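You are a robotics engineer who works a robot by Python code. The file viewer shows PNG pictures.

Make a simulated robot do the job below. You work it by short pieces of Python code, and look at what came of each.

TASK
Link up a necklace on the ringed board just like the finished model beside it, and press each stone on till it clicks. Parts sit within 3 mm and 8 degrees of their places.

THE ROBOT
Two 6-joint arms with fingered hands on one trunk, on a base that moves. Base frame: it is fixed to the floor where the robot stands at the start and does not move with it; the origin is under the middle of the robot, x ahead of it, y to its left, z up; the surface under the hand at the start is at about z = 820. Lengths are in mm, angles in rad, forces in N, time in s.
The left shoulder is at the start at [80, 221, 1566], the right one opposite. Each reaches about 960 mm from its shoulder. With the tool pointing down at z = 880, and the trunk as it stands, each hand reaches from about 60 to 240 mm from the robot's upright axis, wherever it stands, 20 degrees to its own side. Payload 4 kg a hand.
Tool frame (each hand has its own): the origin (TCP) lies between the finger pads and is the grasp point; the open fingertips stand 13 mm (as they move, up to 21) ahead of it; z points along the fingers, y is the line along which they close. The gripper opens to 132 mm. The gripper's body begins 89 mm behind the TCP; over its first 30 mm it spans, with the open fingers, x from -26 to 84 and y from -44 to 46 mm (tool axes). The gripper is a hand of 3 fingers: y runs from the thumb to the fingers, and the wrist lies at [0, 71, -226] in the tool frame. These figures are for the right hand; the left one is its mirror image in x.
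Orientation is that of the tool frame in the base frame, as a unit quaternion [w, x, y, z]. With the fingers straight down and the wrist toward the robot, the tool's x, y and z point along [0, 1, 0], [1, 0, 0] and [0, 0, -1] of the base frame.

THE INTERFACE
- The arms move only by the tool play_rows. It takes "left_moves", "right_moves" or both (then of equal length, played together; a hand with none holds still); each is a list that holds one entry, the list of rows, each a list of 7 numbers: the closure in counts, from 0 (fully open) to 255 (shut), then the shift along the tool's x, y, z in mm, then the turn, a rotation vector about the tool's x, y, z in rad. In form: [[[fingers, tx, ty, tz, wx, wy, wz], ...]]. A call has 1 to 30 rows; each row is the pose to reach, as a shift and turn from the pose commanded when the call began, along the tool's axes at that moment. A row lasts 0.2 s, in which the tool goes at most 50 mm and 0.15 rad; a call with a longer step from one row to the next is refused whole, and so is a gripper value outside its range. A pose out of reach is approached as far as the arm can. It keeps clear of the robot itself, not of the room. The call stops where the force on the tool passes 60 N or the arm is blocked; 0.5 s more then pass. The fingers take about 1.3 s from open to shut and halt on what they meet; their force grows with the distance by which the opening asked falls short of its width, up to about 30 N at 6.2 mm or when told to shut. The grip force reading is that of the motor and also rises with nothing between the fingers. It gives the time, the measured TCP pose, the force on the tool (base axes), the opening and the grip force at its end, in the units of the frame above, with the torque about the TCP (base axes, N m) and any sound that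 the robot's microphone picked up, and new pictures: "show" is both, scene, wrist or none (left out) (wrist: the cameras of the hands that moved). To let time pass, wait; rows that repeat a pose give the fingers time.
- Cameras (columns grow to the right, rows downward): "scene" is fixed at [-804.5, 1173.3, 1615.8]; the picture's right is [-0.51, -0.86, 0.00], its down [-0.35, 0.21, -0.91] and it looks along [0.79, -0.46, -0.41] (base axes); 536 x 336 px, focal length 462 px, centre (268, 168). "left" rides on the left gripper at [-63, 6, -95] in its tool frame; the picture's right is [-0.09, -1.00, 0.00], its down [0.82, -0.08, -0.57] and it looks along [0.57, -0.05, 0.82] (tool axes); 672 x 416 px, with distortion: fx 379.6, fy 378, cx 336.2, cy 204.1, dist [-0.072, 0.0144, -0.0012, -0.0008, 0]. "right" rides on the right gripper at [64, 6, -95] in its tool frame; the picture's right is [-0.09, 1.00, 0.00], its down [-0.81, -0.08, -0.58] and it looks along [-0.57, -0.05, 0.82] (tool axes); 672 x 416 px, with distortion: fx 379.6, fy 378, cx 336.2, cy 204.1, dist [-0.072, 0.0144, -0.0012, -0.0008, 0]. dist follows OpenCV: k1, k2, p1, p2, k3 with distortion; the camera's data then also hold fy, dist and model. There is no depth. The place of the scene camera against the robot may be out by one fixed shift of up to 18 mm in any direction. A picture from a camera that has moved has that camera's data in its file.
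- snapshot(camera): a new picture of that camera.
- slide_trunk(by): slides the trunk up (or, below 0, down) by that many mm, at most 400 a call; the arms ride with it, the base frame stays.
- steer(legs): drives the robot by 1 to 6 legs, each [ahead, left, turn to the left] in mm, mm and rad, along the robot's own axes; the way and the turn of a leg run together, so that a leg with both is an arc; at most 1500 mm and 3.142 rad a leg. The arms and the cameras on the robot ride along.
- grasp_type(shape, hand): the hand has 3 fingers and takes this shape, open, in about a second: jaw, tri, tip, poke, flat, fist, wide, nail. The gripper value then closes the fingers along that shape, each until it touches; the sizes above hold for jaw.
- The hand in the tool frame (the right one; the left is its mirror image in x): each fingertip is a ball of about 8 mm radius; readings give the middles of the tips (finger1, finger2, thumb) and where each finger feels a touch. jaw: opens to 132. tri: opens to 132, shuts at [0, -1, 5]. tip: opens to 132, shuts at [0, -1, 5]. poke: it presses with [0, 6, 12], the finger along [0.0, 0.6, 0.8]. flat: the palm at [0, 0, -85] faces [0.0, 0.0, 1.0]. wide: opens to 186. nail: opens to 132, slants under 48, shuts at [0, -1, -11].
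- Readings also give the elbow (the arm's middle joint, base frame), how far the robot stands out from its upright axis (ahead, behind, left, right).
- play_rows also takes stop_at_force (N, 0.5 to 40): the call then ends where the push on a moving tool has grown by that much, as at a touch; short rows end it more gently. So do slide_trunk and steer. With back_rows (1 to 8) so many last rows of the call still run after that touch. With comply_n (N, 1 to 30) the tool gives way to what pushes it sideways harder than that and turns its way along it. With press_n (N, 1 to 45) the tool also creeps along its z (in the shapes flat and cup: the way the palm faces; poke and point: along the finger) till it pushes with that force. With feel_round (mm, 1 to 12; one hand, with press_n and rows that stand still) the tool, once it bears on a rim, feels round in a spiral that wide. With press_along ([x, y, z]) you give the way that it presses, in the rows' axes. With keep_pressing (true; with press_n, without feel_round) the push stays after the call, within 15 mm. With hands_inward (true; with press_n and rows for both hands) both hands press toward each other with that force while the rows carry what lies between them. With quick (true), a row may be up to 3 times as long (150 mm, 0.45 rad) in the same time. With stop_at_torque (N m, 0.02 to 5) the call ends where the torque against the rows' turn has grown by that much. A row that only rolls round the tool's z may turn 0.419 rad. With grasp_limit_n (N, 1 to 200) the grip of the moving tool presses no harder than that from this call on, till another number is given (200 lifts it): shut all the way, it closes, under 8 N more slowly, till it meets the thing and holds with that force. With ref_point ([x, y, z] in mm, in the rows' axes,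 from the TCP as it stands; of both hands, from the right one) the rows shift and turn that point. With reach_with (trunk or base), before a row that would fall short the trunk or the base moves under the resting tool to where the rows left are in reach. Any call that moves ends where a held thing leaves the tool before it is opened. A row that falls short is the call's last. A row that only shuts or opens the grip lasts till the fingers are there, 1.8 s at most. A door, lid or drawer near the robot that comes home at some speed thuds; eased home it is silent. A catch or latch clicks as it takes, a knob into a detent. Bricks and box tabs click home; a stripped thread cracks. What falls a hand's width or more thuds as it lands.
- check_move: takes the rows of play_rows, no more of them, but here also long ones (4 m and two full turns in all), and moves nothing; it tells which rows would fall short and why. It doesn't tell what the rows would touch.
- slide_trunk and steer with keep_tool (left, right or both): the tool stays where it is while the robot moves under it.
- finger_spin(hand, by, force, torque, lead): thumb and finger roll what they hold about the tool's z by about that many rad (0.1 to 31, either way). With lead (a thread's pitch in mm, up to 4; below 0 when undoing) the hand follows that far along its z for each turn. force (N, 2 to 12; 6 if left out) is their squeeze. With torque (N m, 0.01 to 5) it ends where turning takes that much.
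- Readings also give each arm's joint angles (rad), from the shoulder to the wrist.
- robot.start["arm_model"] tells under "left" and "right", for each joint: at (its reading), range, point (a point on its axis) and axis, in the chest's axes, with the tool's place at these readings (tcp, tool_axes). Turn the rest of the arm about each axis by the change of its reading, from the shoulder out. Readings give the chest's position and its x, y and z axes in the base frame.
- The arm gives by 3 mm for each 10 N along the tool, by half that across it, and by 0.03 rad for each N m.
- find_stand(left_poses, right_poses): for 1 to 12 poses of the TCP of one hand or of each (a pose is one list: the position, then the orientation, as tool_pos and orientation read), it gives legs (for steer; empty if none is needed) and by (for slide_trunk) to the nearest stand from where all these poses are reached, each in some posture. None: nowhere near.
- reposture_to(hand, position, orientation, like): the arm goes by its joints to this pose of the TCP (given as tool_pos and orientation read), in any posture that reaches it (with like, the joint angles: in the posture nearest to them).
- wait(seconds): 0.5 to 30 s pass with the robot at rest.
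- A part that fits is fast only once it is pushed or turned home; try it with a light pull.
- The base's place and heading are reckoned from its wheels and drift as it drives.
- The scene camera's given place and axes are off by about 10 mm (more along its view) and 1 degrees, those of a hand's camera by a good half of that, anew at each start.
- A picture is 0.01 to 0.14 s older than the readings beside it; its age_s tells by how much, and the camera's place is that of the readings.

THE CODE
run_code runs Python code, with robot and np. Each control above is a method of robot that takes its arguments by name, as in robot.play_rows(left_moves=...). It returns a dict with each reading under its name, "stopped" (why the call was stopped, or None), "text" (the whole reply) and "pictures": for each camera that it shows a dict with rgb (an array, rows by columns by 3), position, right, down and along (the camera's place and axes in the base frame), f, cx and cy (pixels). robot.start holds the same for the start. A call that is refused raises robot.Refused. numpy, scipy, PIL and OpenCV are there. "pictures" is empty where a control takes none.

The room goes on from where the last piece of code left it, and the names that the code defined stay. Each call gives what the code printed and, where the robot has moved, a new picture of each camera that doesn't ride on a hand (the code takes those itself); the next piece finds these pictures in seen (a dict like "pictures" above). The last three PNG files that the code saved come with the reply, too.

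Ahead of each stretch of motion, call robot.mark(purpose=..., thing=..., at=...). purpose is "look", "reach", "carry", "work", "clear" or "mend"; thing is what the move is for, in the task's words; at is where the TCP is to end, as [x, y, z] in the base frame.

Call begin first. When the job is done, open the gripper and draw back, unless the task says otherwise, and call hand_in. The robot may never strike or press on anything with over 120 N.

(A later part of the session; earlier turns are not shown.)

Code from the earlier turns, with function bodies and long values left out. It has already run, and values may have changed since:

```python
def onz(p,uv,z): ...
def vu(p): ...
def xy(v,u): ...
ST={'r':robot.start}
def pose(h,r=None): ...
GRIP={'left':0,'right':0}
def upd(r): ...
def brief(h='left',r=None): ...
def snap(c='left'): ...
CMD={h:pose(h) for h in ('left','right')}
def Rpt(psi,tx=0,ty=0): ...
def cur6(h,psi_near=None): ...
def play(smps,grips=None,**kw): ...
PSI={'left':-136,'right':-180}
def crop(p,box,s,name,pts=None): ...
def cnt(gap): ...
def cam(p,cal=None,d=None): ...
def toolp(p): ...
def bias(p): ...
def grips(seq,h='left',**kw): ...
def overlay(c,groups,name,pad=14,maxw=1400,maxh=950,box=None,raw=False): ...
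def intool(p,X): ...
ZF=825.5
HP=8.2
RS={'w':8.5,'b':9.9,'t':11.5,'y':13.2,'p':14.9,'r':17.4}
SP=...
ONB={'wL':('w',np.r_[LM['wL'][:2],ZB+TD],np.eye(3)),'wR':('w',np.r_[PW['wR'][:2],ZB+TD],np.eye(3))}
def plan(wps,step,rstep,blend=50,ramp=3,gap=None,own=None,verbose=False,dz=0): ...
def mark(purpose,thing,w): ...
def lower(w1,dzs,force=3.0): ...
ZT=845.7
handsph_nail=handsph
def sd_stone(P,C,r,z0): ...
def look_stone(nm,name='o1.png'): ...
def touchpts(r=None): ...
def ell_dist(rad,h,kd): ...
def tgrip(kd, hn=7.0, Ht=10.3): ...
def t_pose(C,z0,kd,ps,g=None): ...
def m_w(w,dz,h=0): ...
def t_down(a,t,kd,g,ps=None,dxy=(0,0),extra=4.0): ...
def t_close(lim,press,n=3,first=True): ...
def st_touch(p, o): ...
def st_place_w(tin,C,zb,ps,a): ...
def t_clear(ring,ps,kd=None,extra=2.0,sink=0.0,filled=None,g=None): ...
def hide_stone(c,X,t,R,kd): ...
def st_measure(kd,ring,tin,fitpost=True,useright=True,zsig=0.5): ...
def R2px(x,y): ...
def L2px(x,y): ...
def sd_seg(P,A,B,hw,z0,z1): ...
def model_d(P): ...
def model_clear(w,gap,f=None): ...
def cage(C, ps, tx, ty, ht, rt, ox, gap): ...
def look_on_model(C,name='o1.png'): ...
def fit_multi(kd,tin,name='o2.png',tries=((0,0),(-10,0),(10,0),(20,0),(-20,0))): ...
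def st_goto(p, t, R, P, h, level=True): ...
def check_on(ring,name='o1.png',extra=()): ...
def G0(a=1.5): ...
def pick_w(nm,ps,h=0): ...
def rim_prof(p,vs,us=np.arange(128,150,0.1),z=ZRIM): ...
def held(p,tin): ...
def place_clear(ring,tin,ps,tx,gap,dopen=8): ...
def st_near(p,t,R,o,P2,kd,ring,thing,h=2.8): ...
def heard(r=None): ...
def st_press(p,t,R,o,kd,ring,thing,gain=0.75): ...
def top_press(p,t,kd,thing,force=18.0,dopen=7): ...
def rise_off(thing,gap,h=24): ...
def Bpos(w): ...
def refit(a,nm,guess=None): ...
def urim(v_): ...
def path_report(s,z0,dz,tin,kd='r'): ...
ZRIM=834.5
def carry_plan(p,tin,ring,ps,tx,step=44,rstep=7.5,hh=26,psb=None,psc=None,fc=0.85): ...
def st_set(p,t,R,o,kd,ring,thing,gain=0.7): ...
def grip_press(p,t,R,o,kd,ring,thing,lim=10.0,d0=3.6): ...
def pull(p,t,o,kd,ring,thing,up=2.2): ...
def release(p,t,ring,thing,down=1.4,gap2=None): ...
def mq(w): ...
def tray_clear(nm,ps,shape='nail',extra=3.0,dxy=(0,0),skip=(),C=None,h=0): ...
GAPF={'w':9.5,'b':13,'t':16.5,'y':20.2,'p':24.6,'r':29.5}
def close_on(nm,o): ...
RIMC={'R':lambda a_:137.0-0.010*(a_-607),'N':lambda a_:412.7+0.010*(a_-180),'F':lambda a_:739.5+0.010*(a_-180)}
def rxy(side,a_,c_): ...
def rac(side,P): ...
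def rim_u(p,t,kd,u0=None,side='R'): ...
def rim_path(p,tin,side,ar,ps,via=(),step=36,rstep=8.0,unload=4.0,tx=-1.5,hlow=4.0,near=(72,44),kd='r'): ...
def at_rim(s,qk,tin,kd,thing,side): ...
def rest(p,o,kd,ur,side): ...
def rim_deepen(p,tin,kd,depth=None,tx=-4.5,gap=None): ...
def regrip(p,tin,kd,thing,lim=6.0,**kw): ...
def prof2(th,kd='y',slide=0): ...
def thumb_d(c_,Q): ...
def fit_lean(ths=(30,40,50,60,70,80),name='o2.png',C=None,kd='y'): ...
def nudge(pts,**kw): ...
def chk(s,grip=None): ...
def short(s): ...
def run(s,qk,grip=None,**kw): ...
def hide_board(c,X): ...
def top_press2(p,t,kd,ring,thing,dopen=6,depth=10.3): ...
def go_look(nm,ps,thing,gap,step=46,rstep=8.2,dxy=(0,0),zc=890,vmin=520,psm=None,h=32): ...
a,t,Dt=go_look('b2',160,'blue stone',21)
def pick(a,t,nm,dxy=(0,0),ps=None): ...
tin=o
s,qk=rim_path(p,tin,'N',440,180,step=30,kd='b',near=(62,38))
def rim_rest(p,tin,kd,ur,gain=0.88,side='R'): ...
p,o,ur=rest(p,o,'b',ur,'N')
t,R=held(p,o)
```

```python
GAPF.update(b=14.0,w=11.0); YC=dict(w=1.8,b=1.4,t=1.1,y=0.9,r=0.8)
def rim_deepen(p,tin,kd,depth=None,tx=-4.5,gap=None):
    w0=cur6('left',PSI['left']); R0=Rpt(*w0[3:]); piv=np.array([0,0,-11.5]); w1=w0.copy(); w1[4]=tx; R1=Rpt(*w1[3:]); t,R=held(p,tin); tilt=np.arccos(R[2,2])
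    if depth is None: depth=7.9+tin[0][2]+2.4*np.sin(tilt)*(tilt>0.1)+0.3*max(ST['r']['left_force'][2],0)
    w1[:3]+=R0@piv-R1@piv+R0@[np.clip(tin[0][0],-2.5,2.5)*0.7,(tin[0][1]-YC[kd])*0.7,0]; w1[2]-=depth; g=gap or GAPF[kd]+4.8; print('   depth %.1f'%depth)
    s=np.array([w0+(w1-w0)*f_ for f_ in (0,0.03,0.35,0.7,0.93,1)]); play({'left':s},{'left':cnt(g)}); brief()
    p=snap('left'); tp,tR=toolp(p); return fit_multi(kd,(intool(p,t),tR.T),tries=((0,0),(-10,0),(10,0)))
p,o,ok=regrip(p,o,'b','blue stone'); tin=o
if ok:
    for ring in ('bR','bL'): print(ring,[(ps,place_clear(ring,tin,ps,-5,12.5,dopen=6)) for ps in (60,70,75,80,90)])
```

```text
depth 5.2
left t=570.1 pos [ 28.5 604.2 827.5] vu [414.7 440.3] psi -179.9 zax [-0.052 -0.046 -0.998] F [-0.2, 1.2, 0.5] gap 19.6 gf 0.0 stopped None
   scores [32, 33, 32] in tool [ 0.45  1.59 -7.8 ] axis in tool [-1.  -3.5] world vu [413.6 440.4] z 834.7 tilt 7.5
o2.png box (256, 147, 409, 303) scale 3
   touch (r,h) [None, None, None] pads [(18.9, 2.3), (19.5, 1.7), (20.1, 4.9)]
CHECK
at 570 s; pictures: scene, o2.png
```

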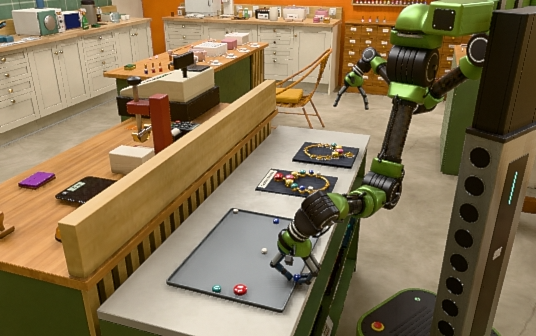

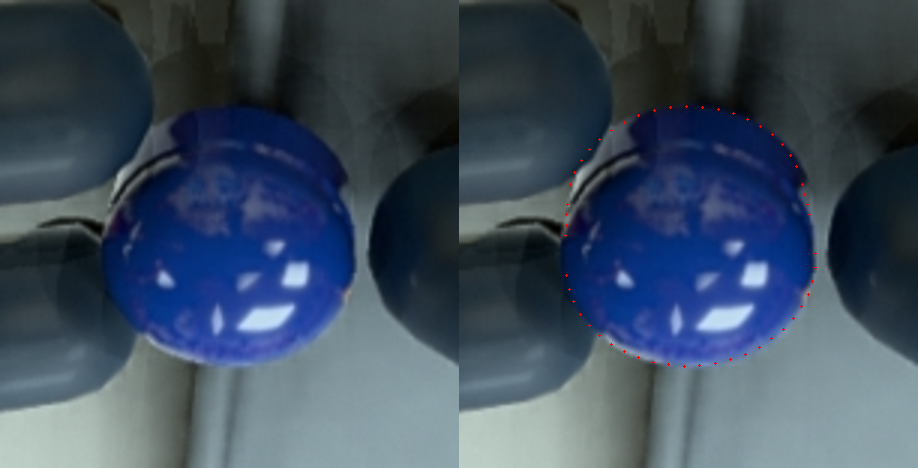

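```python
r=grips([255,255],grasp_limit_n=6.0); brief(); print(r['left_fingertips'])
p=snap('left'); tp,tR=toolp(p)
p,o=fit_multi('b',(np.array([0.3,1.5,-8.2]),tR.T),tries=((0,0),(-5,0),(5,0))); tin=o
for ring in ('bR','bL'): print(ring,[(ps,place_clear(ring,tin,ps,-5,12.5,dopen=6)) for ps in (60,70,75,80,90)])
```

```text
left t=571.3 pos [ 28.9 604.  827. ] vu [414.9 439.9] psi -179.9 zax [-0.051 -0.049 -0.997] F [0.1, 0.5, 0.9] gap 12.8 gf 4.2 stopped None
   >> left_touch: [[-7.7, 7.4, -12.6], [6.4, 10.0, -10.8], [1.5, -7.7, -11.7]]
[[-12.1, 13.0, -11.0], [11.6, 14.1, -11.4], [0.1, -14.7, -13.6]]
   scores [25, 25, 25] in tool [ 0.16  0.71 -8.19] axis in tool [-2.7  7.3] world vu [413.6 440.2] z 835.0 tilt 4.3
o2.png box (253, 146, 408, 303) scale 3
   touch (r,h) [(9.7, 5.6), (11.0, 3.5), (8.9, 2.3)] pads [(16.9, 4.9), (17.4, 4.3), (16.0, 3.4)]
bR [(60, ([('wR', -0.7), ('wR', -1.1)], 0.27, 0.32)), (70, ([('wR', -0.3), ('wR', -0.3)], 0.3, 0.34)), (75, ([('wR', 0.2), ('wR', 0.4)], 0.31, 0.35)), (80, ([('tR', 0.1), ('wR', 1.3)], 0.32, 0.37)), (90, ([('tR', -1.8), ('tR', 0.6)], 0.34, 0.38))]
bL [(60, ([('wL', 0.8), ('wL', 1.0)], 0.31, 0.24)), (70, ([('tL', 1.7), ('wL', 3.2)], 0.39, 0.32)), (75, ([('tL', 1.7), ('tL', 3.8)], 0.43, 0.36)), (80, ([('tL', 1.7), ('tL', 3.8)], 0.47, 0.4)), (90, ([('tL', 1.7), ('tL', 3.8)], 0.54, 0.47))]
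at 571 s; pictures: scene, o2.png
```

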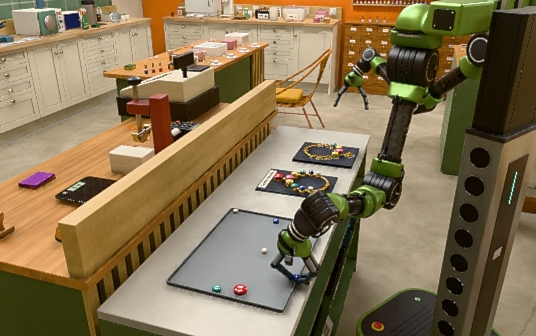

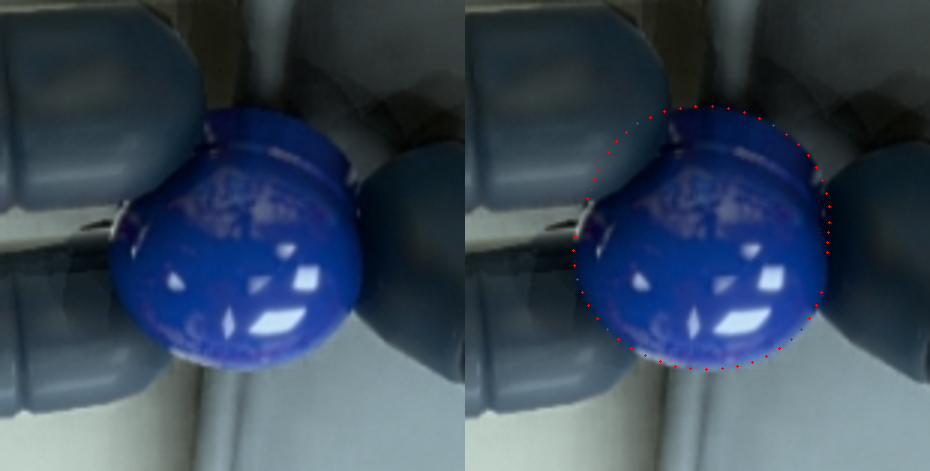

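```python
def carry_plan(p,tin,ring,ps,tx,step=46,rstep=8.0,hh=26,vmin=515,psm=135):
    w0=cur6('left',PSI['left']); zb=bias(p)[0]; off=zb[:2]-Bpos(w0)
    wh=st_place_w(tin,ONB[ring][1],ZT+HP+hh,ps,-tx); wh[:3]-=np.r_[Bpos(wh)+xy(-2,2.2),zb[2]*0.7]
    wa=w0.copy(); wa[2]+=24; (v0,u0),(vh,uh)=vu(w0),vu(wh); f_=(u0-30)/(u0-uh); wb=w0+(wh-w0)*f_; wb[:2]=xy(max(vmin,vu(wb)[0]),30); wb[2]=wh[2]+4; wb[3]=psm
    f_=(u0+330)/(u0-uh); wc=w0+(wh-w0)*f_; wc[:2]=xy(0.75*vh+0.25*max(vmin,vh),-330); wc[2]=wh[2]+4; wc[3]=min(ps+(psm-ps)*(-330-uh)/(30-uh),max(ps,100))
    s,m,qk=plan([wa,wb,wc,wh],step,rstep,blend=40,ramp=3)
    print('   ',[(round(vu(w)[0]),round(vu(w)[1]),round(w[2]),round(w[3])) for w in s[::2]],'model clearance',min(model_clear(w+np.r_[zb,0,0,0],25)[0] for w in s)); assert m>0.04; return s,qk,wh
s,qk,wh=carry_plan(p,tin,'bR',77,-5.5)
mark('carry','blue stone',wh); run(s,qk)
p,t,R,o,P2=st_measure('b','bR',tin); st_touch(p,o)
```

```text
rows 25 margin 0.11 max step 46 mm 0.085 rad
    [(419, 440, 834, 180), (431, 390, 857, 175), (452, 302, 862, 165), (472, 213, 867, 155), (493, 125, 873, 145), (513, 36, 877, 136), (522, -54, 878, 126), (530, -145, 878, 117), (537, -236, 878, 108), (544, -326, 878, 98), (545, -417, 876, 89), (545, -504, 875, 80), (545, -531, 874, 77)] model clearance 22.8
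left t=577.6 pos [758.9 -48.  872. ] vu [ 545.1 -530.2] psi 77.7 zax [-0.04   0.087 -0.995] F [-0.9, 0.7, 0.7] gap 12.1 gf 4.3 stopped None
   >> left_touch: [[-8.2, 7.7, -11.7], [6.0, 10.4, -11.7], [0.3, -8.3, -12.4]]
   score 29 of 53   pose vu [ 544.89 -531.44] z 880.57 dir -142.88 pitch(up+) 2.9 roll(left up+) -0.4
   in tool [-0.33  0.25 -7.99] axis in tool (deg) [-2.5  7.4] px [332.9 228.9]
   coarse score 100 of 141 true-read [0.2  2.93] -0.72
   joint: inliers [(31, 34), (104, 134), (22, 22), (8, 8)] tip res [] d [-0.02 -0.02 -0.17] din [-0.   -0.01  0.02] [ 0.1 -0.1 -0. ] scale -0.0001
   pose vu [ 545.09 -528.54] z 879.67 dir -142.99 pitch(up+) 2.9 roll(left up+) -0.4
   post refit moves [-0.85 -0.44] score 47 of 83 post - ring [-0.06 -0.66]
   stone - post [-1.29  0.62] bottom over tip 25.77 over seat 31.97 bias [-0.39  3.22] -2.39
o1.png box (245, 95, 427, 286) scale 4
o2.png box (np.int64(226), np.int64(190), np.int64(306), np.int64(262)) scale 6
   touch (r,h) [(10.3, 5.0), (11.6, 4.8), (9.1, 3.2)] pads [(17.1, 5.6), (18.0, 4.7), (15.8, 2.1)]
at 578 s; pictures: scene, o1.png, o2.png
```

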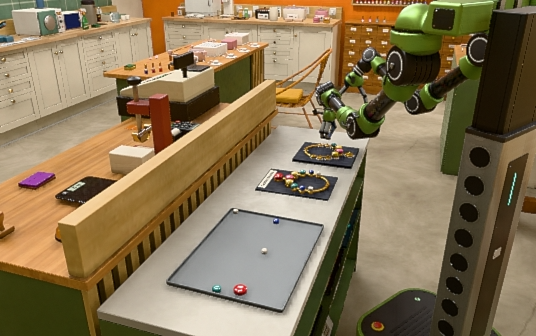

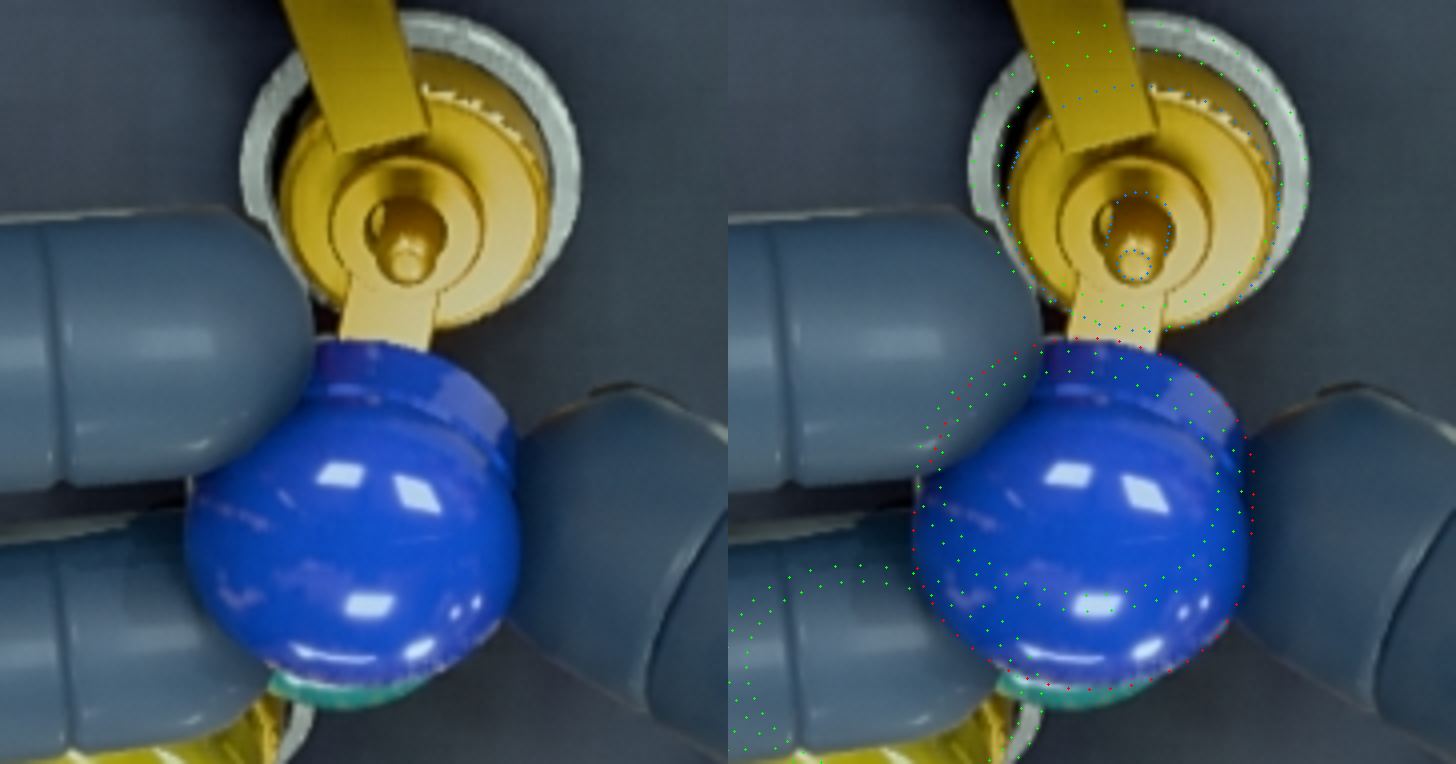

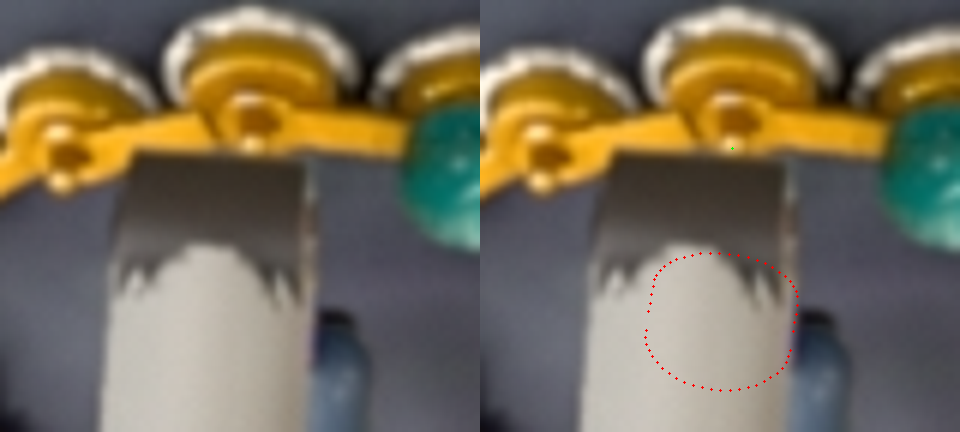

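```python
def st_near(p,t,R,o,P2,kd,ring,thing,h=3.0,useright=True):
    ONB[ring]=(ONB[ring][0],P2*0.8+ONB[ring][1]*0.2,ONB[ring][2]); w1=st_goto(p,t,R,ONB[ring][1],h,level=False); w0=cur6('left',PSI['left'])
    s=np.array([w0+(w1-w0)*f_ for f_ in (0.15,0.45,0.75,0.93,1)]); s[:,:2]=[w0[:2]+(w1-w0)[:2]*f_ for f_ in (0.3,0.7,0.95,1,1)]
    mark('carry',thing,w1-[0,0,3,0,0,0]); run(s,False); return st_measure(kd,ring,o,fitpost=False,useright=useright)
p,t,R,o,P2=st_near(p,t,R,o,P2,'b','bR','blue stone',useright=False)
if np.linalg.norm((t-ONB['bR'][1])[:2])<2.6 and t[2]-ZT-HP>0.5: p,t,R,o=st_set(p,t,R,o,'b','bR','blue stone',gain=0.75)
```

```text
left t=578.8 pos [760.9 -47.1 850. ] vu [ 547.2 -530.8] psi 77.6 zax [-0.043  0.088 -0.995] F [0.3, -0.2, -0.2] gap 12.1 gf 3.9 stopped None
   >> left_touch: [[-8.7, 7.8, -12.3], [5.7, 9.8, -12.6], [1.4, -8.3, -11.7]]
   score 31 of 53   pose vu [ 546.86 -531.23] z 858.42 dir -142.95 pitch(up+) 2.9 roll(left up+) -0.3
   in tool [-0.35  0.27 -7.98] axis in tool (deg) [-2.5  7.5] px [332.8 228.8]
   coarse score 83 of 98 true-read [-0.04  3.06] -0.05
   joint: inliers [(34, 34), (93, 97), (12, 12), (0, 0)] tip res [] d [-0.01 -0.   -0.01] din [ 0. -0. -0.] [-0.  0.  0.] scale -0.0000
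   pose vu [ 546.82 -528.17] z 858.36 dir -142.93 pitch(up+) 2.9 roll(left up+) -0.3
   stone - post [0.26 0.9 ] bottom over tip 4.46 over seat 10.66 bias [-0.14  4.09] -0.93
o1.png box (245, 131, 428, 286) scale 4
left t=581.1 pos [762.4 -48.  841.9] vu [ 547.7 -532.5] psi 77.6 zax [-0.041  0.089 -0.995] F [-1.4, 0.6, 0.9] gap 12.2 gf 6.4 stopped stopped in row 9 (left hand): the force on the tool changed by as much as was asked; the commanded pose now lies on the row's line, as far along as the tool got
   >> left_touch: [[-8.2, 7.8, -9.7], [6.8, 9.1, -12.2], [0.3, -7.9, -12.8]]
   score 30 of 53   pose vu [ 547.65 -532.59] z 850.52 dir -142.88 pitch(up+) 3.1 roll(left up+) -0.6
   in tool [-0.17  0.17 -8.36] axis in tool (deg) [-2.8  7.5] px [333.2 230.2]
   coarse score 73 of 99 true-read [-0.28  3.96] -0.22
   joint: inliers [(34, 35), (83, 92), (12, 12), (0, 0)] tip res [] d [0.01 0.03 0.03] din [-0.03  0.01 -0.06] [0.  0.1 0. ] scale 0.0000
   pose vu [ 547.44 -528.62] z 850.39 dir -142.92 pitch(up+) 3.2 roll(left up+) -0.7
   stone - post [0.89 0.45] bottom over tip -3.51 over seat 2.69 bias [0.86 4.42] -1.23
o1.png box (245, 148, 427, 288) scale 4
   touch (r,h) [(10.8, 2.7), (11.1, 4.6), (8.6, 3.2)] pads [(16.8, 5.3), (17.4, 4.1), (15.6, 1.7)]
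IN snap False
at 581 s; pictures: scene, o3.png, o1.png
```

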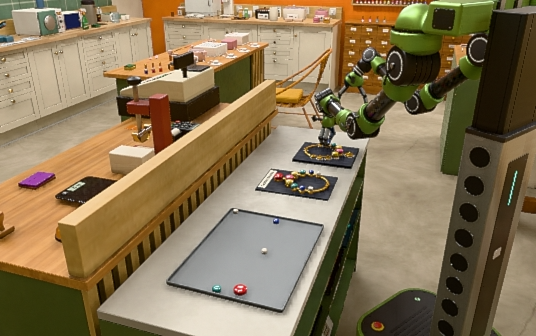

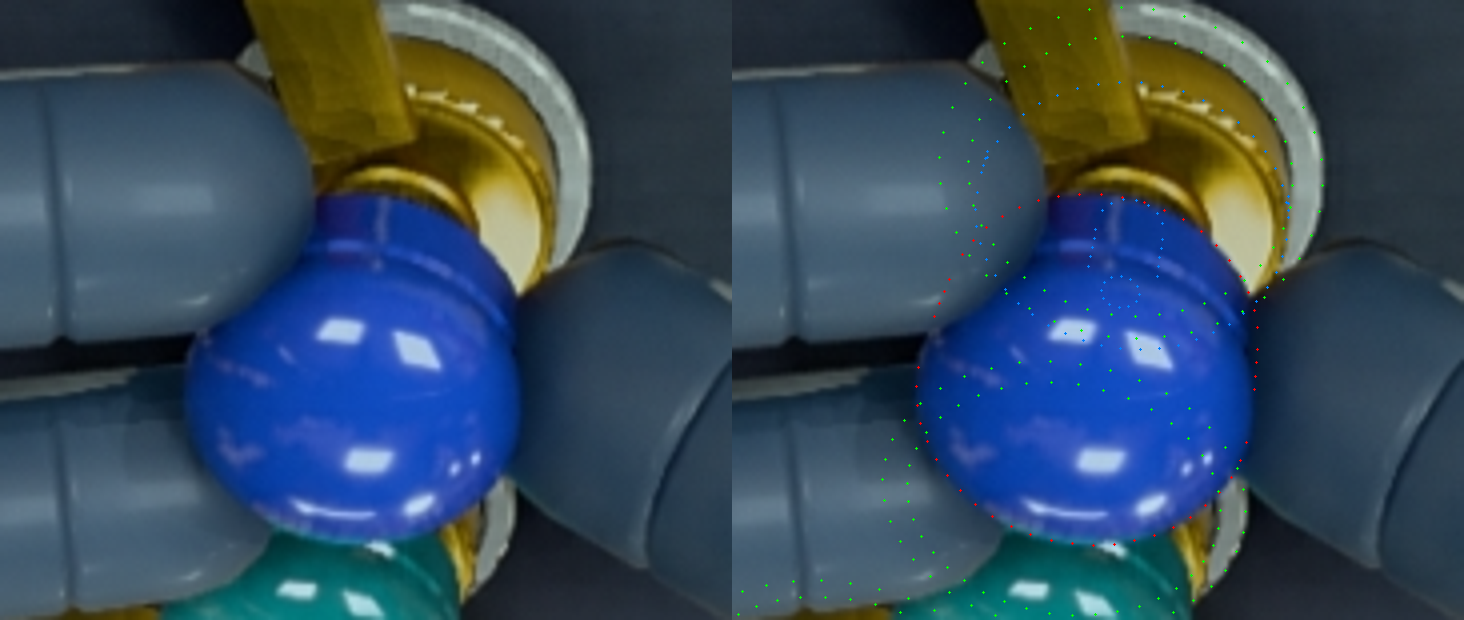

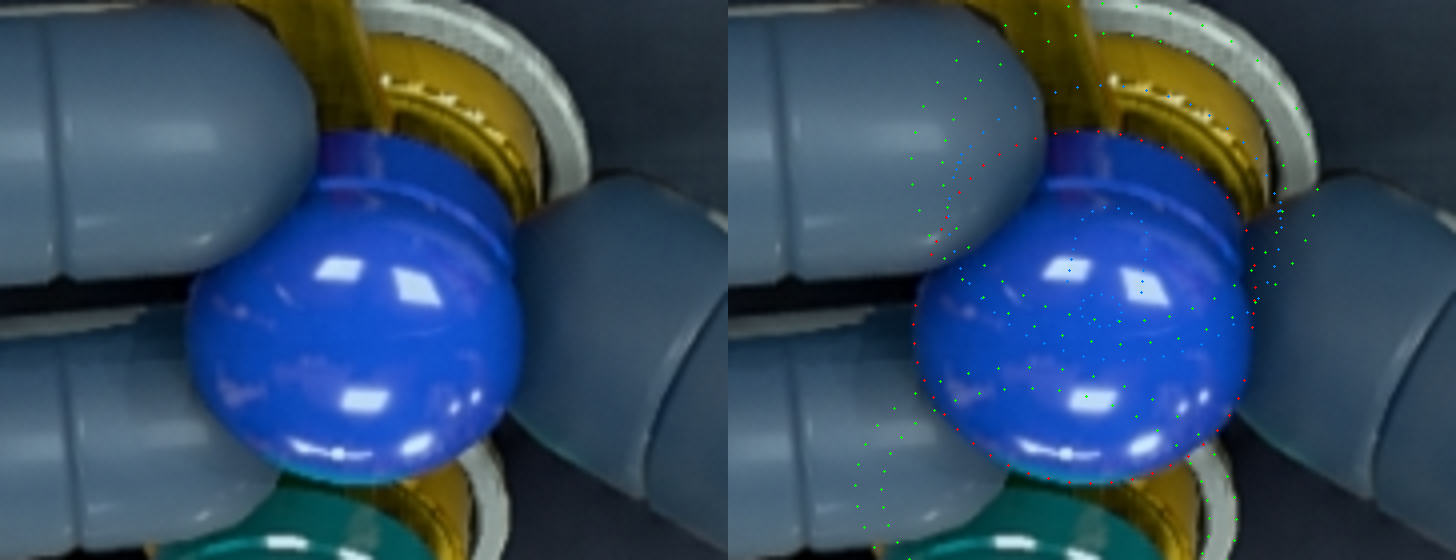

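```python
t[:2]=0.5*t[:2]+0.5*ONB['bR'][1][:2]; t[2]=849.4
sn=top_press2(p,t,'b','bR','blue stone'); print('snap',sn)
```

```text
left t=584.7 pos [759.8 -45.6 862. ] vu [ 547.3 -529. ] psi 77.3 zax [-0.013  0.026 -1.   ] F [0.0, 0.1, -0.9] gap 0.0 gf 10.6 stopped None
   coarse score 91 of 114 true-read [-0.1   1.85] -0.5
   score 18 of 54   pose vu [ 547.1  -528.82] z 849.26 dir -40.59 pitch(up+) -0.1 roll(left up+) 0.0
   top in tool [-0.9 -0.6 -1.1]
o1.png box (200, 60, 470, 330) scale 2
left t=587.1 pos [762.9 -49.4 855.5] vu [ 547.2 -533.9] psi 77.3 zax [-0.006  0.025 -1.   ] F [0.4, -2.1, 9.4] gap 0.0 gf 10.3 stopped None
   >> left_touch: [-, -, [0.4, 0.8, -8.5]]
   >> heard: snap
snap True
at 587 s; pictures: scene, o1.png
```

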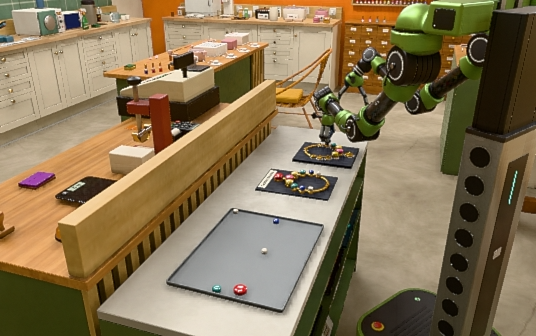

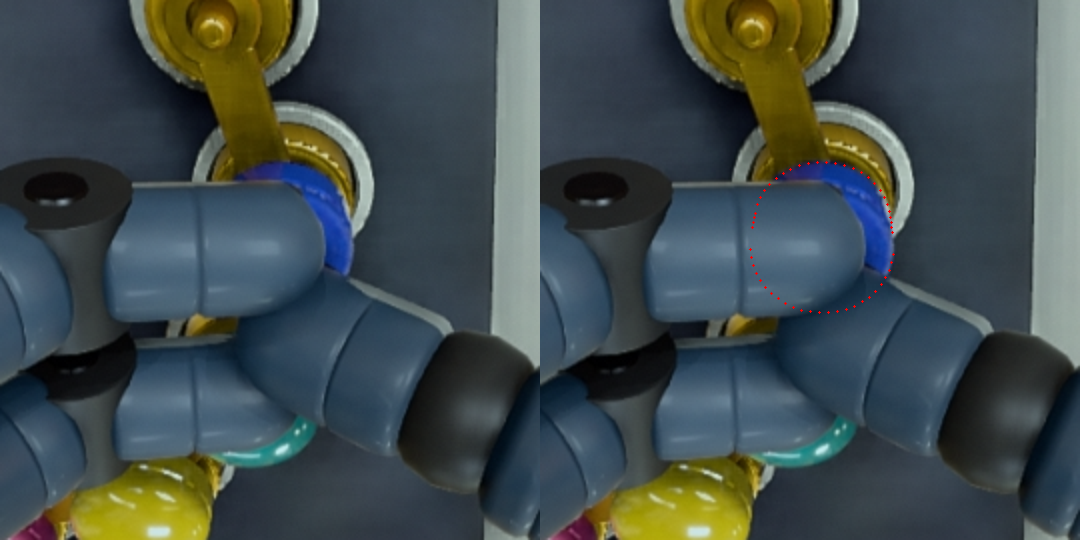

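```python
pp=snap('left'); crop(pp,(200,60,470,330),3,'o2.png')
rise_off('blue stone',26,h=28)
p=check_on('bR',extra=('tR','yR'))
```

```text
left t=590.5 pos [761.7 -47.4 879.3] vu [ 547.6 -531.6] psi 77.2 zax [-0.011  0.026 -1.   ] F [-0.1, -0.8, 0.6] gap 25.0 gf 0.0 stopped None
   coarse score 130 of 180 true-read [-0.86  3.75] -0.05
   score 46 of 54   pose vu [ 546.89 -527.94] z 848.66 dir -40.59 pitch(up+) 0.1 roll(left up+) 0.1
   bR stone - ring [0.4 0.6] z 848.7 if seated [0.3 0.6]
   score 46 of 54   pose vu [ 514.37 -518.86] z 848.49 dir -40.59 pitch(up+) -0.0 roll(left up+) 0.1
   tR stone - ring [ 0.2 -0.2] z 848.5 if seated [ 0.  -0.1]
   score 29 of 55   pose vu [ 487.2  -493.22] z 848.34 dir -40.59 pitch(up+) 0.1 roll(left up+) 0.2
   yR stone - ring [-0.7 -0.2] z 848.3 if seated [-0.7 -0.2]
o1.png box (136, 0, 536, 330) scale 2
at 591 s; pictures: scene, o2.png, o1.png
```

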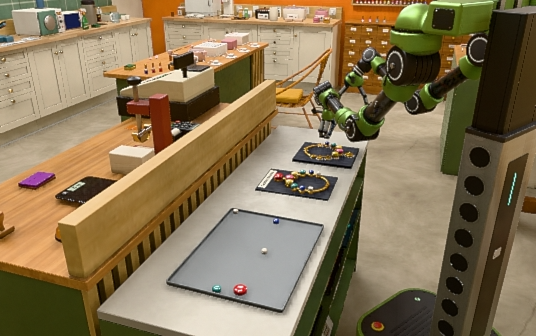

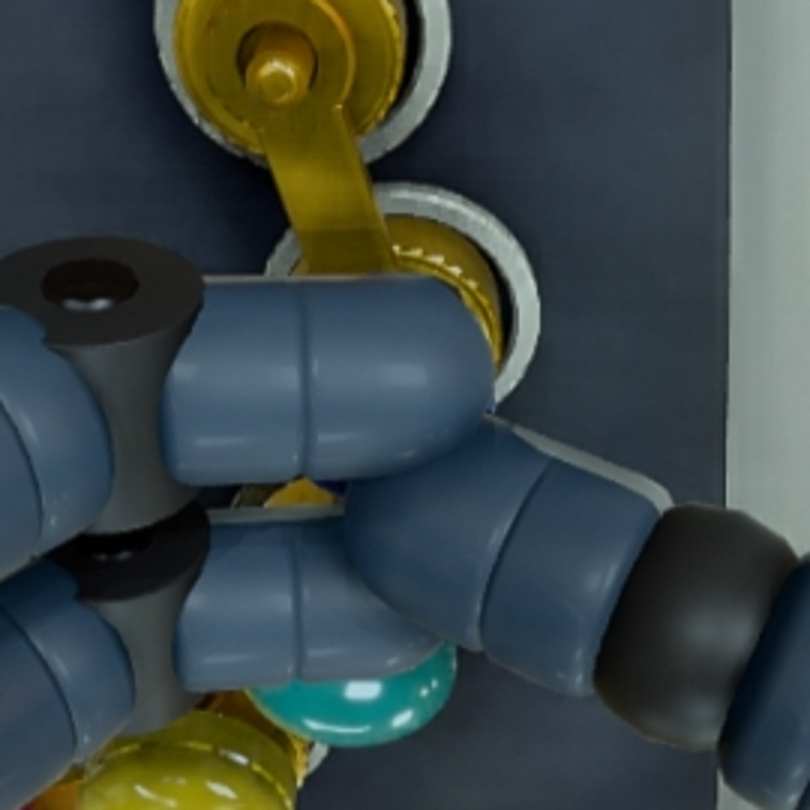

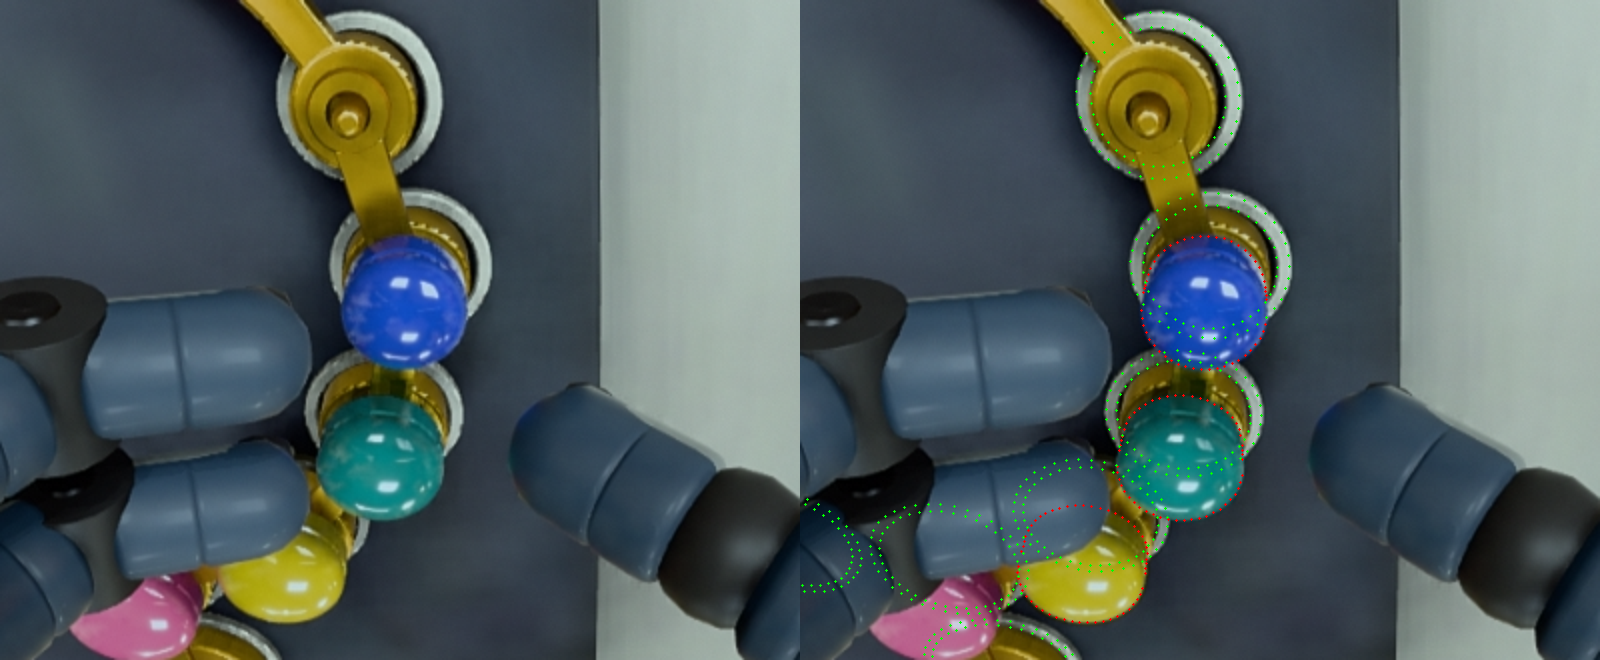

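```python
_Bp=globals().get('_Bp') or Bpos
def Bpos(w): return _Bp(w)+xy(-2.3,0.0)
a,t,Dt=go_look('t2',193,'teal stone',24,step=48)
```

```text
rows 26 margin 0.31 max step 47 mm 0.109 rad
    False [(547, -529, 880, 77, -1), (550, -463, 885, 85, -1), (555, -370, 890, 95, -1), (560, -276, 891, 105, -1), (565, -182, 891, 115, -1), (570, -88, 891, 125, -1), (575, 6, 890, 136, -1), (580, 100, 889, 148, -1), (585, 194, 888, 161, -1), (590, 288, 886, 173, -1), (595, 382, 882, 184, -1), (600, 475, 869, 190, -2), (604, 540, 857, 193, -2)]
left t=596.9 pos [ 98.6 805.1 854.8] vu [598.7 547.3] psi -166.7 zax [-0.015 -0.02  -1.   ] F [0.5, -0.4, -0.3] gap 23.4 gf 0.1 stopped None
   score 34 of 53   pose vu [600.8  544.83] z 825.39 dir -40.59 pitch(up+) -0.0 roll(left up+) 0.0
   stone vu [600.8 544.9] in tool [ 1.92 -2.34 28.79] bias [-5.3  1.9] -1.8 [ 0.29  0.13 -0.01]
o1.png box (0, 0, 672, 416) scale 2
at 597 s; pictures: scene, o1.png
```

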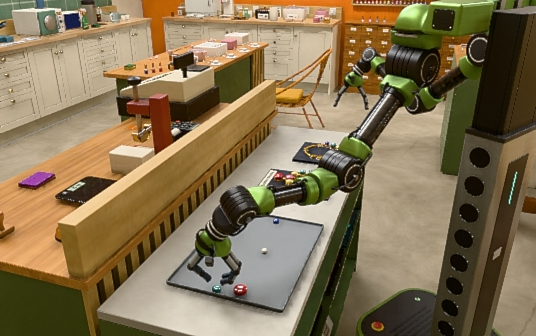

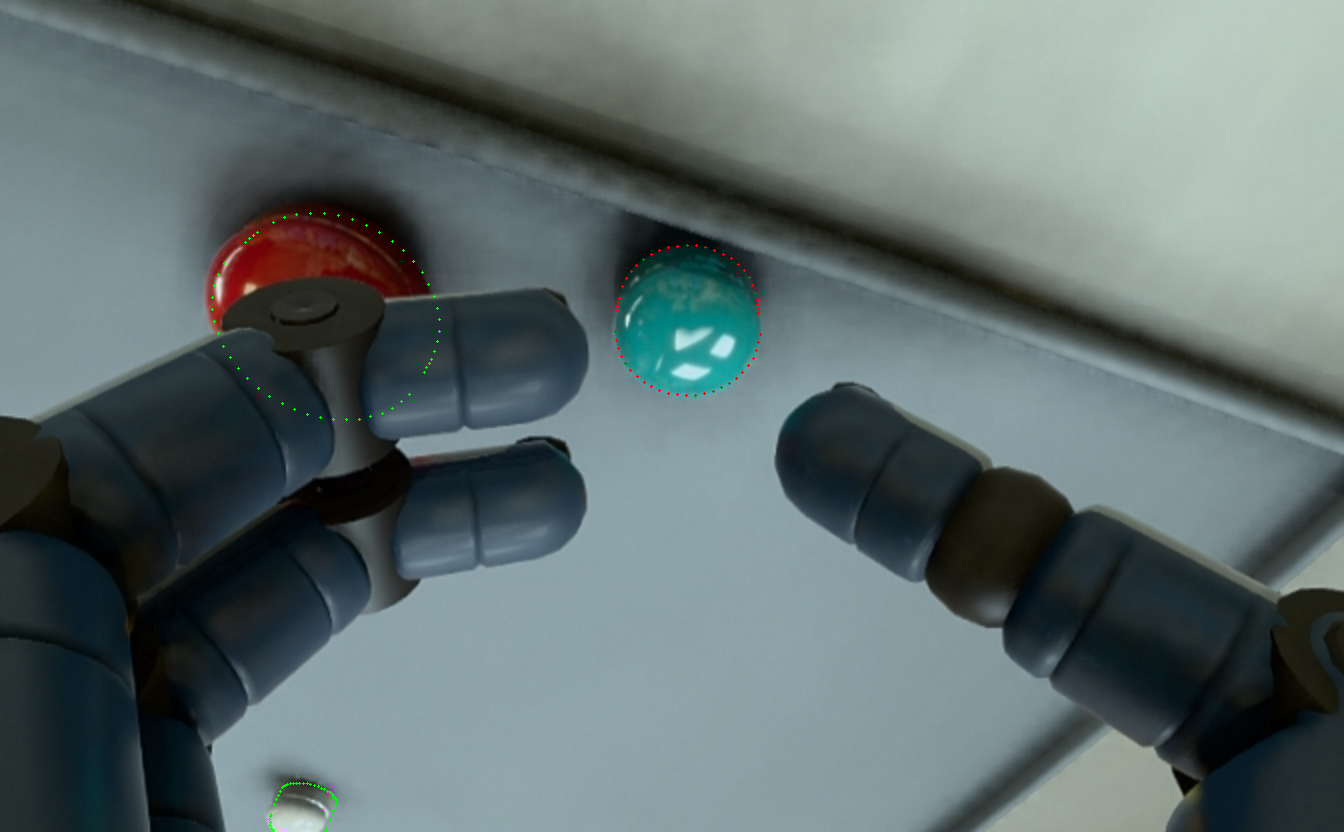

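```python
c=cam(a); refit(a,'r')
for uv in ((250,84),(345,121),(450,158),(560,195)): print(vu(onz(c,np.array([uv],float),833.5)[0]).round(1))
vv=np.arange(530,700,4.); overlay(c,[np.array([np.r_[xy(v_,u_),833.5] for v_ in vv]) for u_ in (564,566.2,570.6)],'o1.png',box=(130,20,560,240));
print([(ps,tray_clear('t2',ps,extra=3.7)[1:]) for ps in (186,190,193,196,200)])
```

```text
score 9 of 53   pose vu [542.11 526.91] z 825.50 dir -40.59 pitch(up+) 0.0 roll(left up+) 0.0
    r [542.1 526.9]
[566.8 561.8]
[596.3 559.7]
[632.1 558.6]
[675.1 558.3]
o1.png box (130, 20, 560, 240) scale 3
[(186, (1.9, 'r')), (190, (2.6, 'r')), (193, (3.3, 'r')), (196, (4.2, 'r')), (200, (3.6, 'r'))]
at 597 s; pictures: o1.png
```

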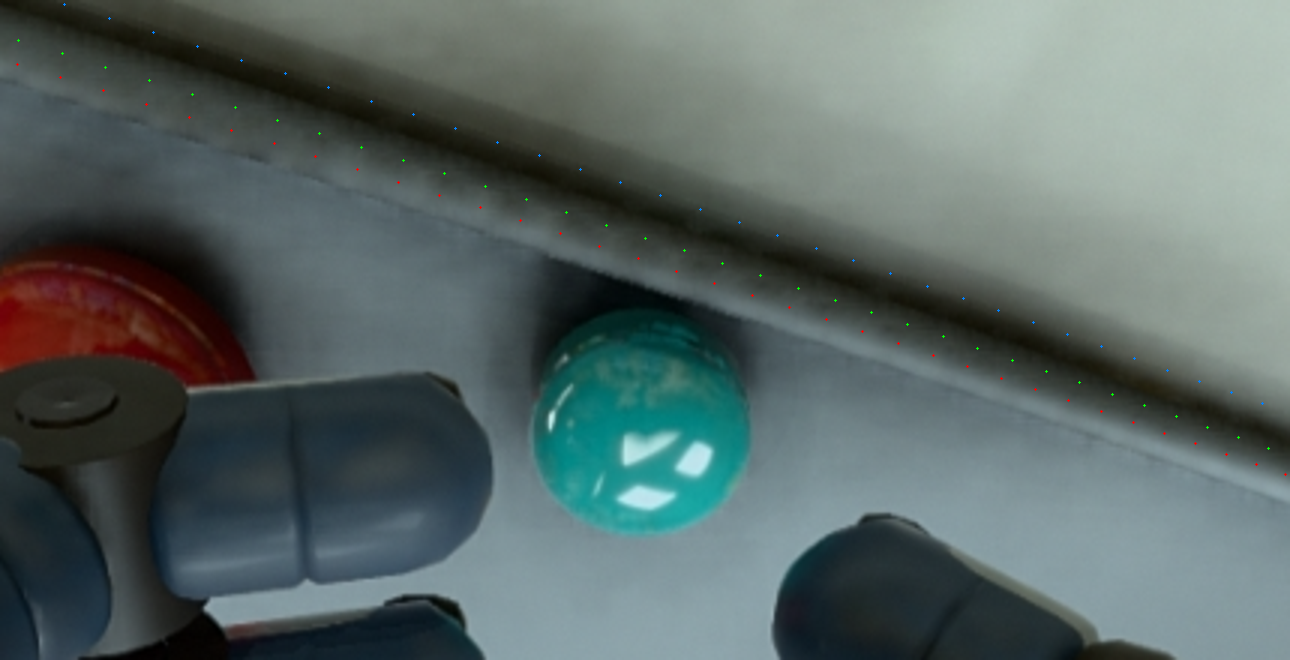

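```python
def rim_sd(P):
    V=np.array([vu(x) for x in P]); a_=np.min([np.abs(V[:,1]-urim(V[:,0])-0.4),np.abs(V[:,1]-(563.7-0.01*(V[:,0]-600))),np.abs(V[:,0]-RIMC['N'](V[:,1])),np.abs(V[:,0]-RIMC['F'](V[:,1]))],0)-2.3
    return np.hypot(np.maximum(a_,0),np.maximum(P[:,2]-ZRIM,0))
def tray_clear(nm,ps,shape='nail',extra=3.0,dxy=(0,0),skip=(),C=None,h=0):
    kd=nm[0]; C=SP[nm] if C is None else C; w=t_pose(C,ZF+h,kd,ps,G0()); w[:3]-=Rpt(*w[3:])@[dxy[0],dxy[1],0]; S=handsph_nail(GAPF[kd]+2*extra); P=w[:3]+S[:,:3]@Rpt(*w[3:]).T; rad=S[:,3]; D={}
    for n2,C2 in SP.items():
        if n2!=nm and n2 not in skip: D[n2]=(sd_stone(P,C2,RS[n2[0]],ZF)-rad).min()
    D['rim']=(rim_sd(P)-rad).min(); o=min(D,key=D.get); return w,round(float(D[o]),1),o
print([(ps,tray_clear('t2',ps,extra=3.7)[1:]) for ps in (190,193,196,198,200,203)])
p,o=pick(a,t,'t2',ps=197)
```

```text
[(190, (-0.3, 'rim')), (193, (0.7, 'rim')), (196, (1.5, 'rim')), (198, (0.7, 'rim')), (200, (-0.1, 'rim')), (203, (-1.1, 'rim'))]
left t=599.5 pos [103.  804.8 823.2] vu [601.8 544.2] psi -163.0 zax [-0.012 -0.021 -1.   ] F [0.4, -0.1, 1.9] gap 23.7 gf 0.0 stopped stopped in row 11 (left hand): the force on the tool changed by as much as was asked; the commanded pose now lies on the row's line, as far along as the tool got
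   >> left_touch: [-, -, [-0.1, -19.0, -1.8]]
   scores [42] in tool [-1.25  0.86 -2.48] axis in tool [ 4.6 -1.3] world vu [600.8 545.2] z 825.8 tilt 5.3
o1.png box (253, 127, 416, 288) scale 3
   touch (r,h) [None, None, (19.9, -0.1)] pads [(22.0, 6.7), (22.6, 9.3), (21.5, 9.7)]
left t=600.7 pos [103.3 806.2 823.1] vu [603. 545.] psi -163.0 zax [-0.012 -0.021 -1.   ] F [0.8, 0.1, 1.9] gap 16.6 gf 3.1 stopped None
   >> left_touch: [[-7.2, 10.6, -8.1], [7.2, 10.8, -8.9], [-0.1, -11.5, -6.8]]
left t=601.7 pos [101.5 806.3 823.4] vu [601.7 546.3] psi -163.0 zax [-0.013 -0.017 -1.   ] F [1.5, 0.4, 9.7] gap 17.3 gf 4.2 stopped None
   >> left_touch: [[-7.1, 10.7, -5.7], [7.5, 11.2, -9.8], [0.6, -12.9, -5.6]]
[[-12.3, 16.2, -10.6], [12.1, 16.3, -11.3], [0.0, -16.6, -13.0]] [1.08, 0.42, 6.45]
   scores [28] in tool [-0.56  0.9  -3.17] axis in tool [4.9 1.4] world vu [600.8 546. ] z 825.8 tilt 5.0
o2.png box (251, 131, 414, 292) scale 3
   touch (r,h) [(11.9, 2.2), (12.6, 7.5), (13.9, 2.2)] pads [(19.5, 6.8), (19.3, 9.5), (17.7, 9.4)]
at 602 s; pictures: scene, o1.png, o2.png
```

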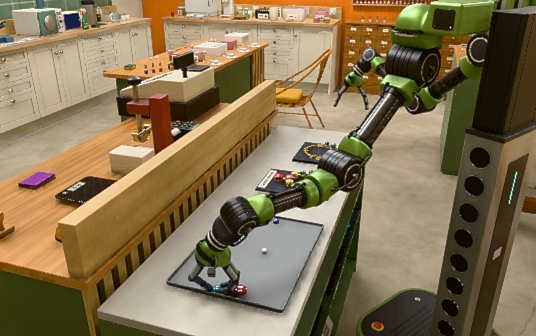

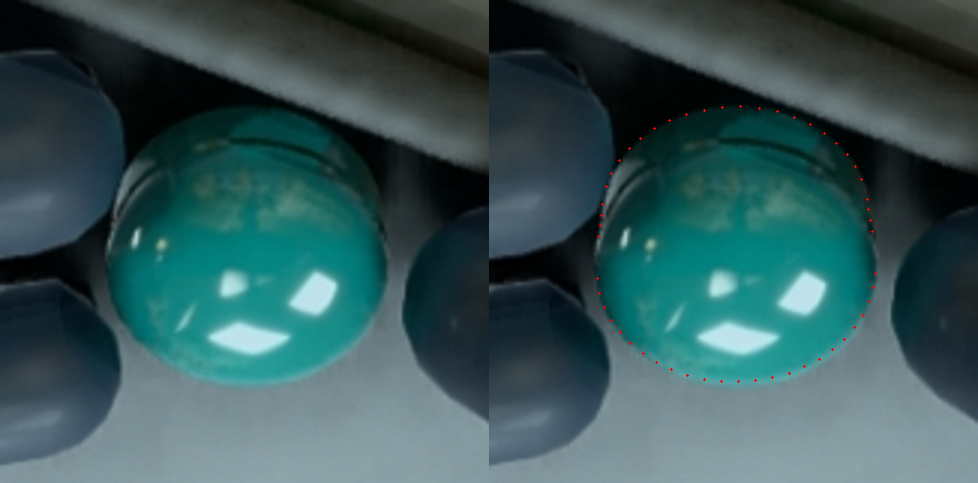

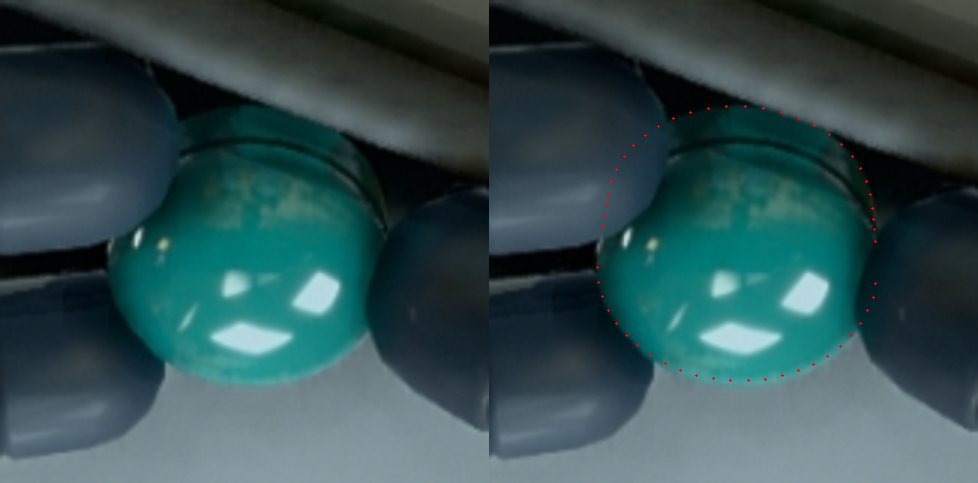

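```python
tin=o; SP.pop('t2')
def path_report(s,z0,dz,tin,kd='r'):
    S=handsph_nail(ST['r']['left_finger_gap']); cl=[]; rc=[]; off=np.r_[(pose('left')[0]-CMD['left'][0])[:2],0]
    for i in range(len(s)-1):
        for f_ in (0,.25,.5,.75):
            w=s[i]*(1-f_)+s[i+1]*f_; P=w[:3]+off+[0,0,dz]+S[:,:3]@Rpt(*w[3:]).T; Cs=w[:3]+off+Rpt(*w[3:])@tin[0]
            for n2,C in SP.items(): cl.append((round(float(min((sd_stone(P,C,RS[n2[0]],ZF)-S[:,3]).min(),np.linalg.norm(Cs[:2]-C[:2])-RS[n2[0]]-RS[kd])),1),n2))
            rc.append((rim_sd(P)-S[:,3]).min())
    print('   ',[(round(vu(w)[0]),round(vu(w)[1]),round(float(w[2]-z0),1),round(w[3])) for w in s],'least clearance',min(cl) if cl else None,'rim %.1f'%min(rc))
s,qk=rim_path(p,tin,'N',420,180,via=[(603,510,196),(585,475,193)],step=38,kd='t',near=(66,40))
```

```text
rows 9 margin 0.10 max step 37 mm 0.056 rad
    [(606, 544, 2.8, 197), (606, 543, 4.0, 197), (608, 513, 4.0, 196), (593, 479, 4.0, 193), (559, 464, 4.0, 190), (524, 453, 4.0, 187), (488, 442, 4.0, 184), (453, 431, 13.0, 181), (424, 421, 12.8, 180), (418, 419, 12.8, 180)] least clearance (6.5, 'r') rim 0.5
at 602 s; pictures: none, as the robot has not moved
```

```python
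p,o,ur=at_rim(s,qk,tin,'t','teal stone','N')
if ur is not None and abs(rac('N',held(p,o)[0])[1]-ur)<4:
    p,o,ur=rest(p,o,'t',ur,'N'); t,R=held(p,o); print('mass centre - rim',vu(t+R@[0,0,7])[0]-ur)
```

```text
left t=604.4 pos [ 41.6 587.3 833.6] vu [413.7 418.9] psi -179.6 zax [-0.016 -0.015 -1.   ] F [-0.1, 0.3, -1.2] gap 16.7 gf 4.2 stopped None
   >> left_touch: [[-6.9, 10.9, -5.7], [7.7, 10.7, -8.5], [-0.4, -10.8, -8.4]]
   scores [22, 20, 21] in tool [-0.52  0.81 -2.32] axis in tool [ 0.1 -0.6] world vu [412.6 419.4] z 835.7 tilt 1.9
o1.png box (253, 127, 416, 290) scale 3
   touch (r,h) [(12.0, 3.3), (12.9, 6.1), (11.5, 6.2)] pads [(19.5, 8.1), (20.0, 8.8), (17.4, 10.0)]
   rim middle 414.24 n 15 of 15 res 0.10; stone - rim -1.68; base over rim 1.2
o3.png box (236, 20, 436, 396) scale 2
left t=605.9 pos [ 42.2 589.  833.7] vu [415.3 419.8] psi -179.5 zax [-0.02 -0.02 -1.  ] F [0.2, -0.4, 0.3] gap 16.7 gf 4.8 stopped stopped in row 5 (left hand): the force on the tool changed by as much as was asked; the commanded pose now lies on the row's line, as far along as the tool got
   >> left_touch: [[-7.2, 10.9, -4.9], [8.8, 11.5, -8.1], [-0.1, -11.1, -9.9]]
   scores [23, 23, 22] in tool [-0.41  1.28 -2.08] axis in tool [ 0.4 -6.6] world vu [413.5 419.4] z 835.4 tilt 8.2
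o2.png box (253, 127, 416, 289) scale 3
   touch (r,h) [(12.0, 1.6), (14.2, 4.9), (11.4, 9.2)] pads [(19.8, 6.6), (20.3, 7.5), (16.7, 12.0)]
   rim middle 413.63 n 15 of 15 res 0.05; stone - rim -0.12; base over rim 0.9
o3.png box (236, 20, 436, 396) scale 2
mass centre - rim 0.8757405996601619
at 606 s; pictures: scene, o1.png, o2.png, o3.png
```

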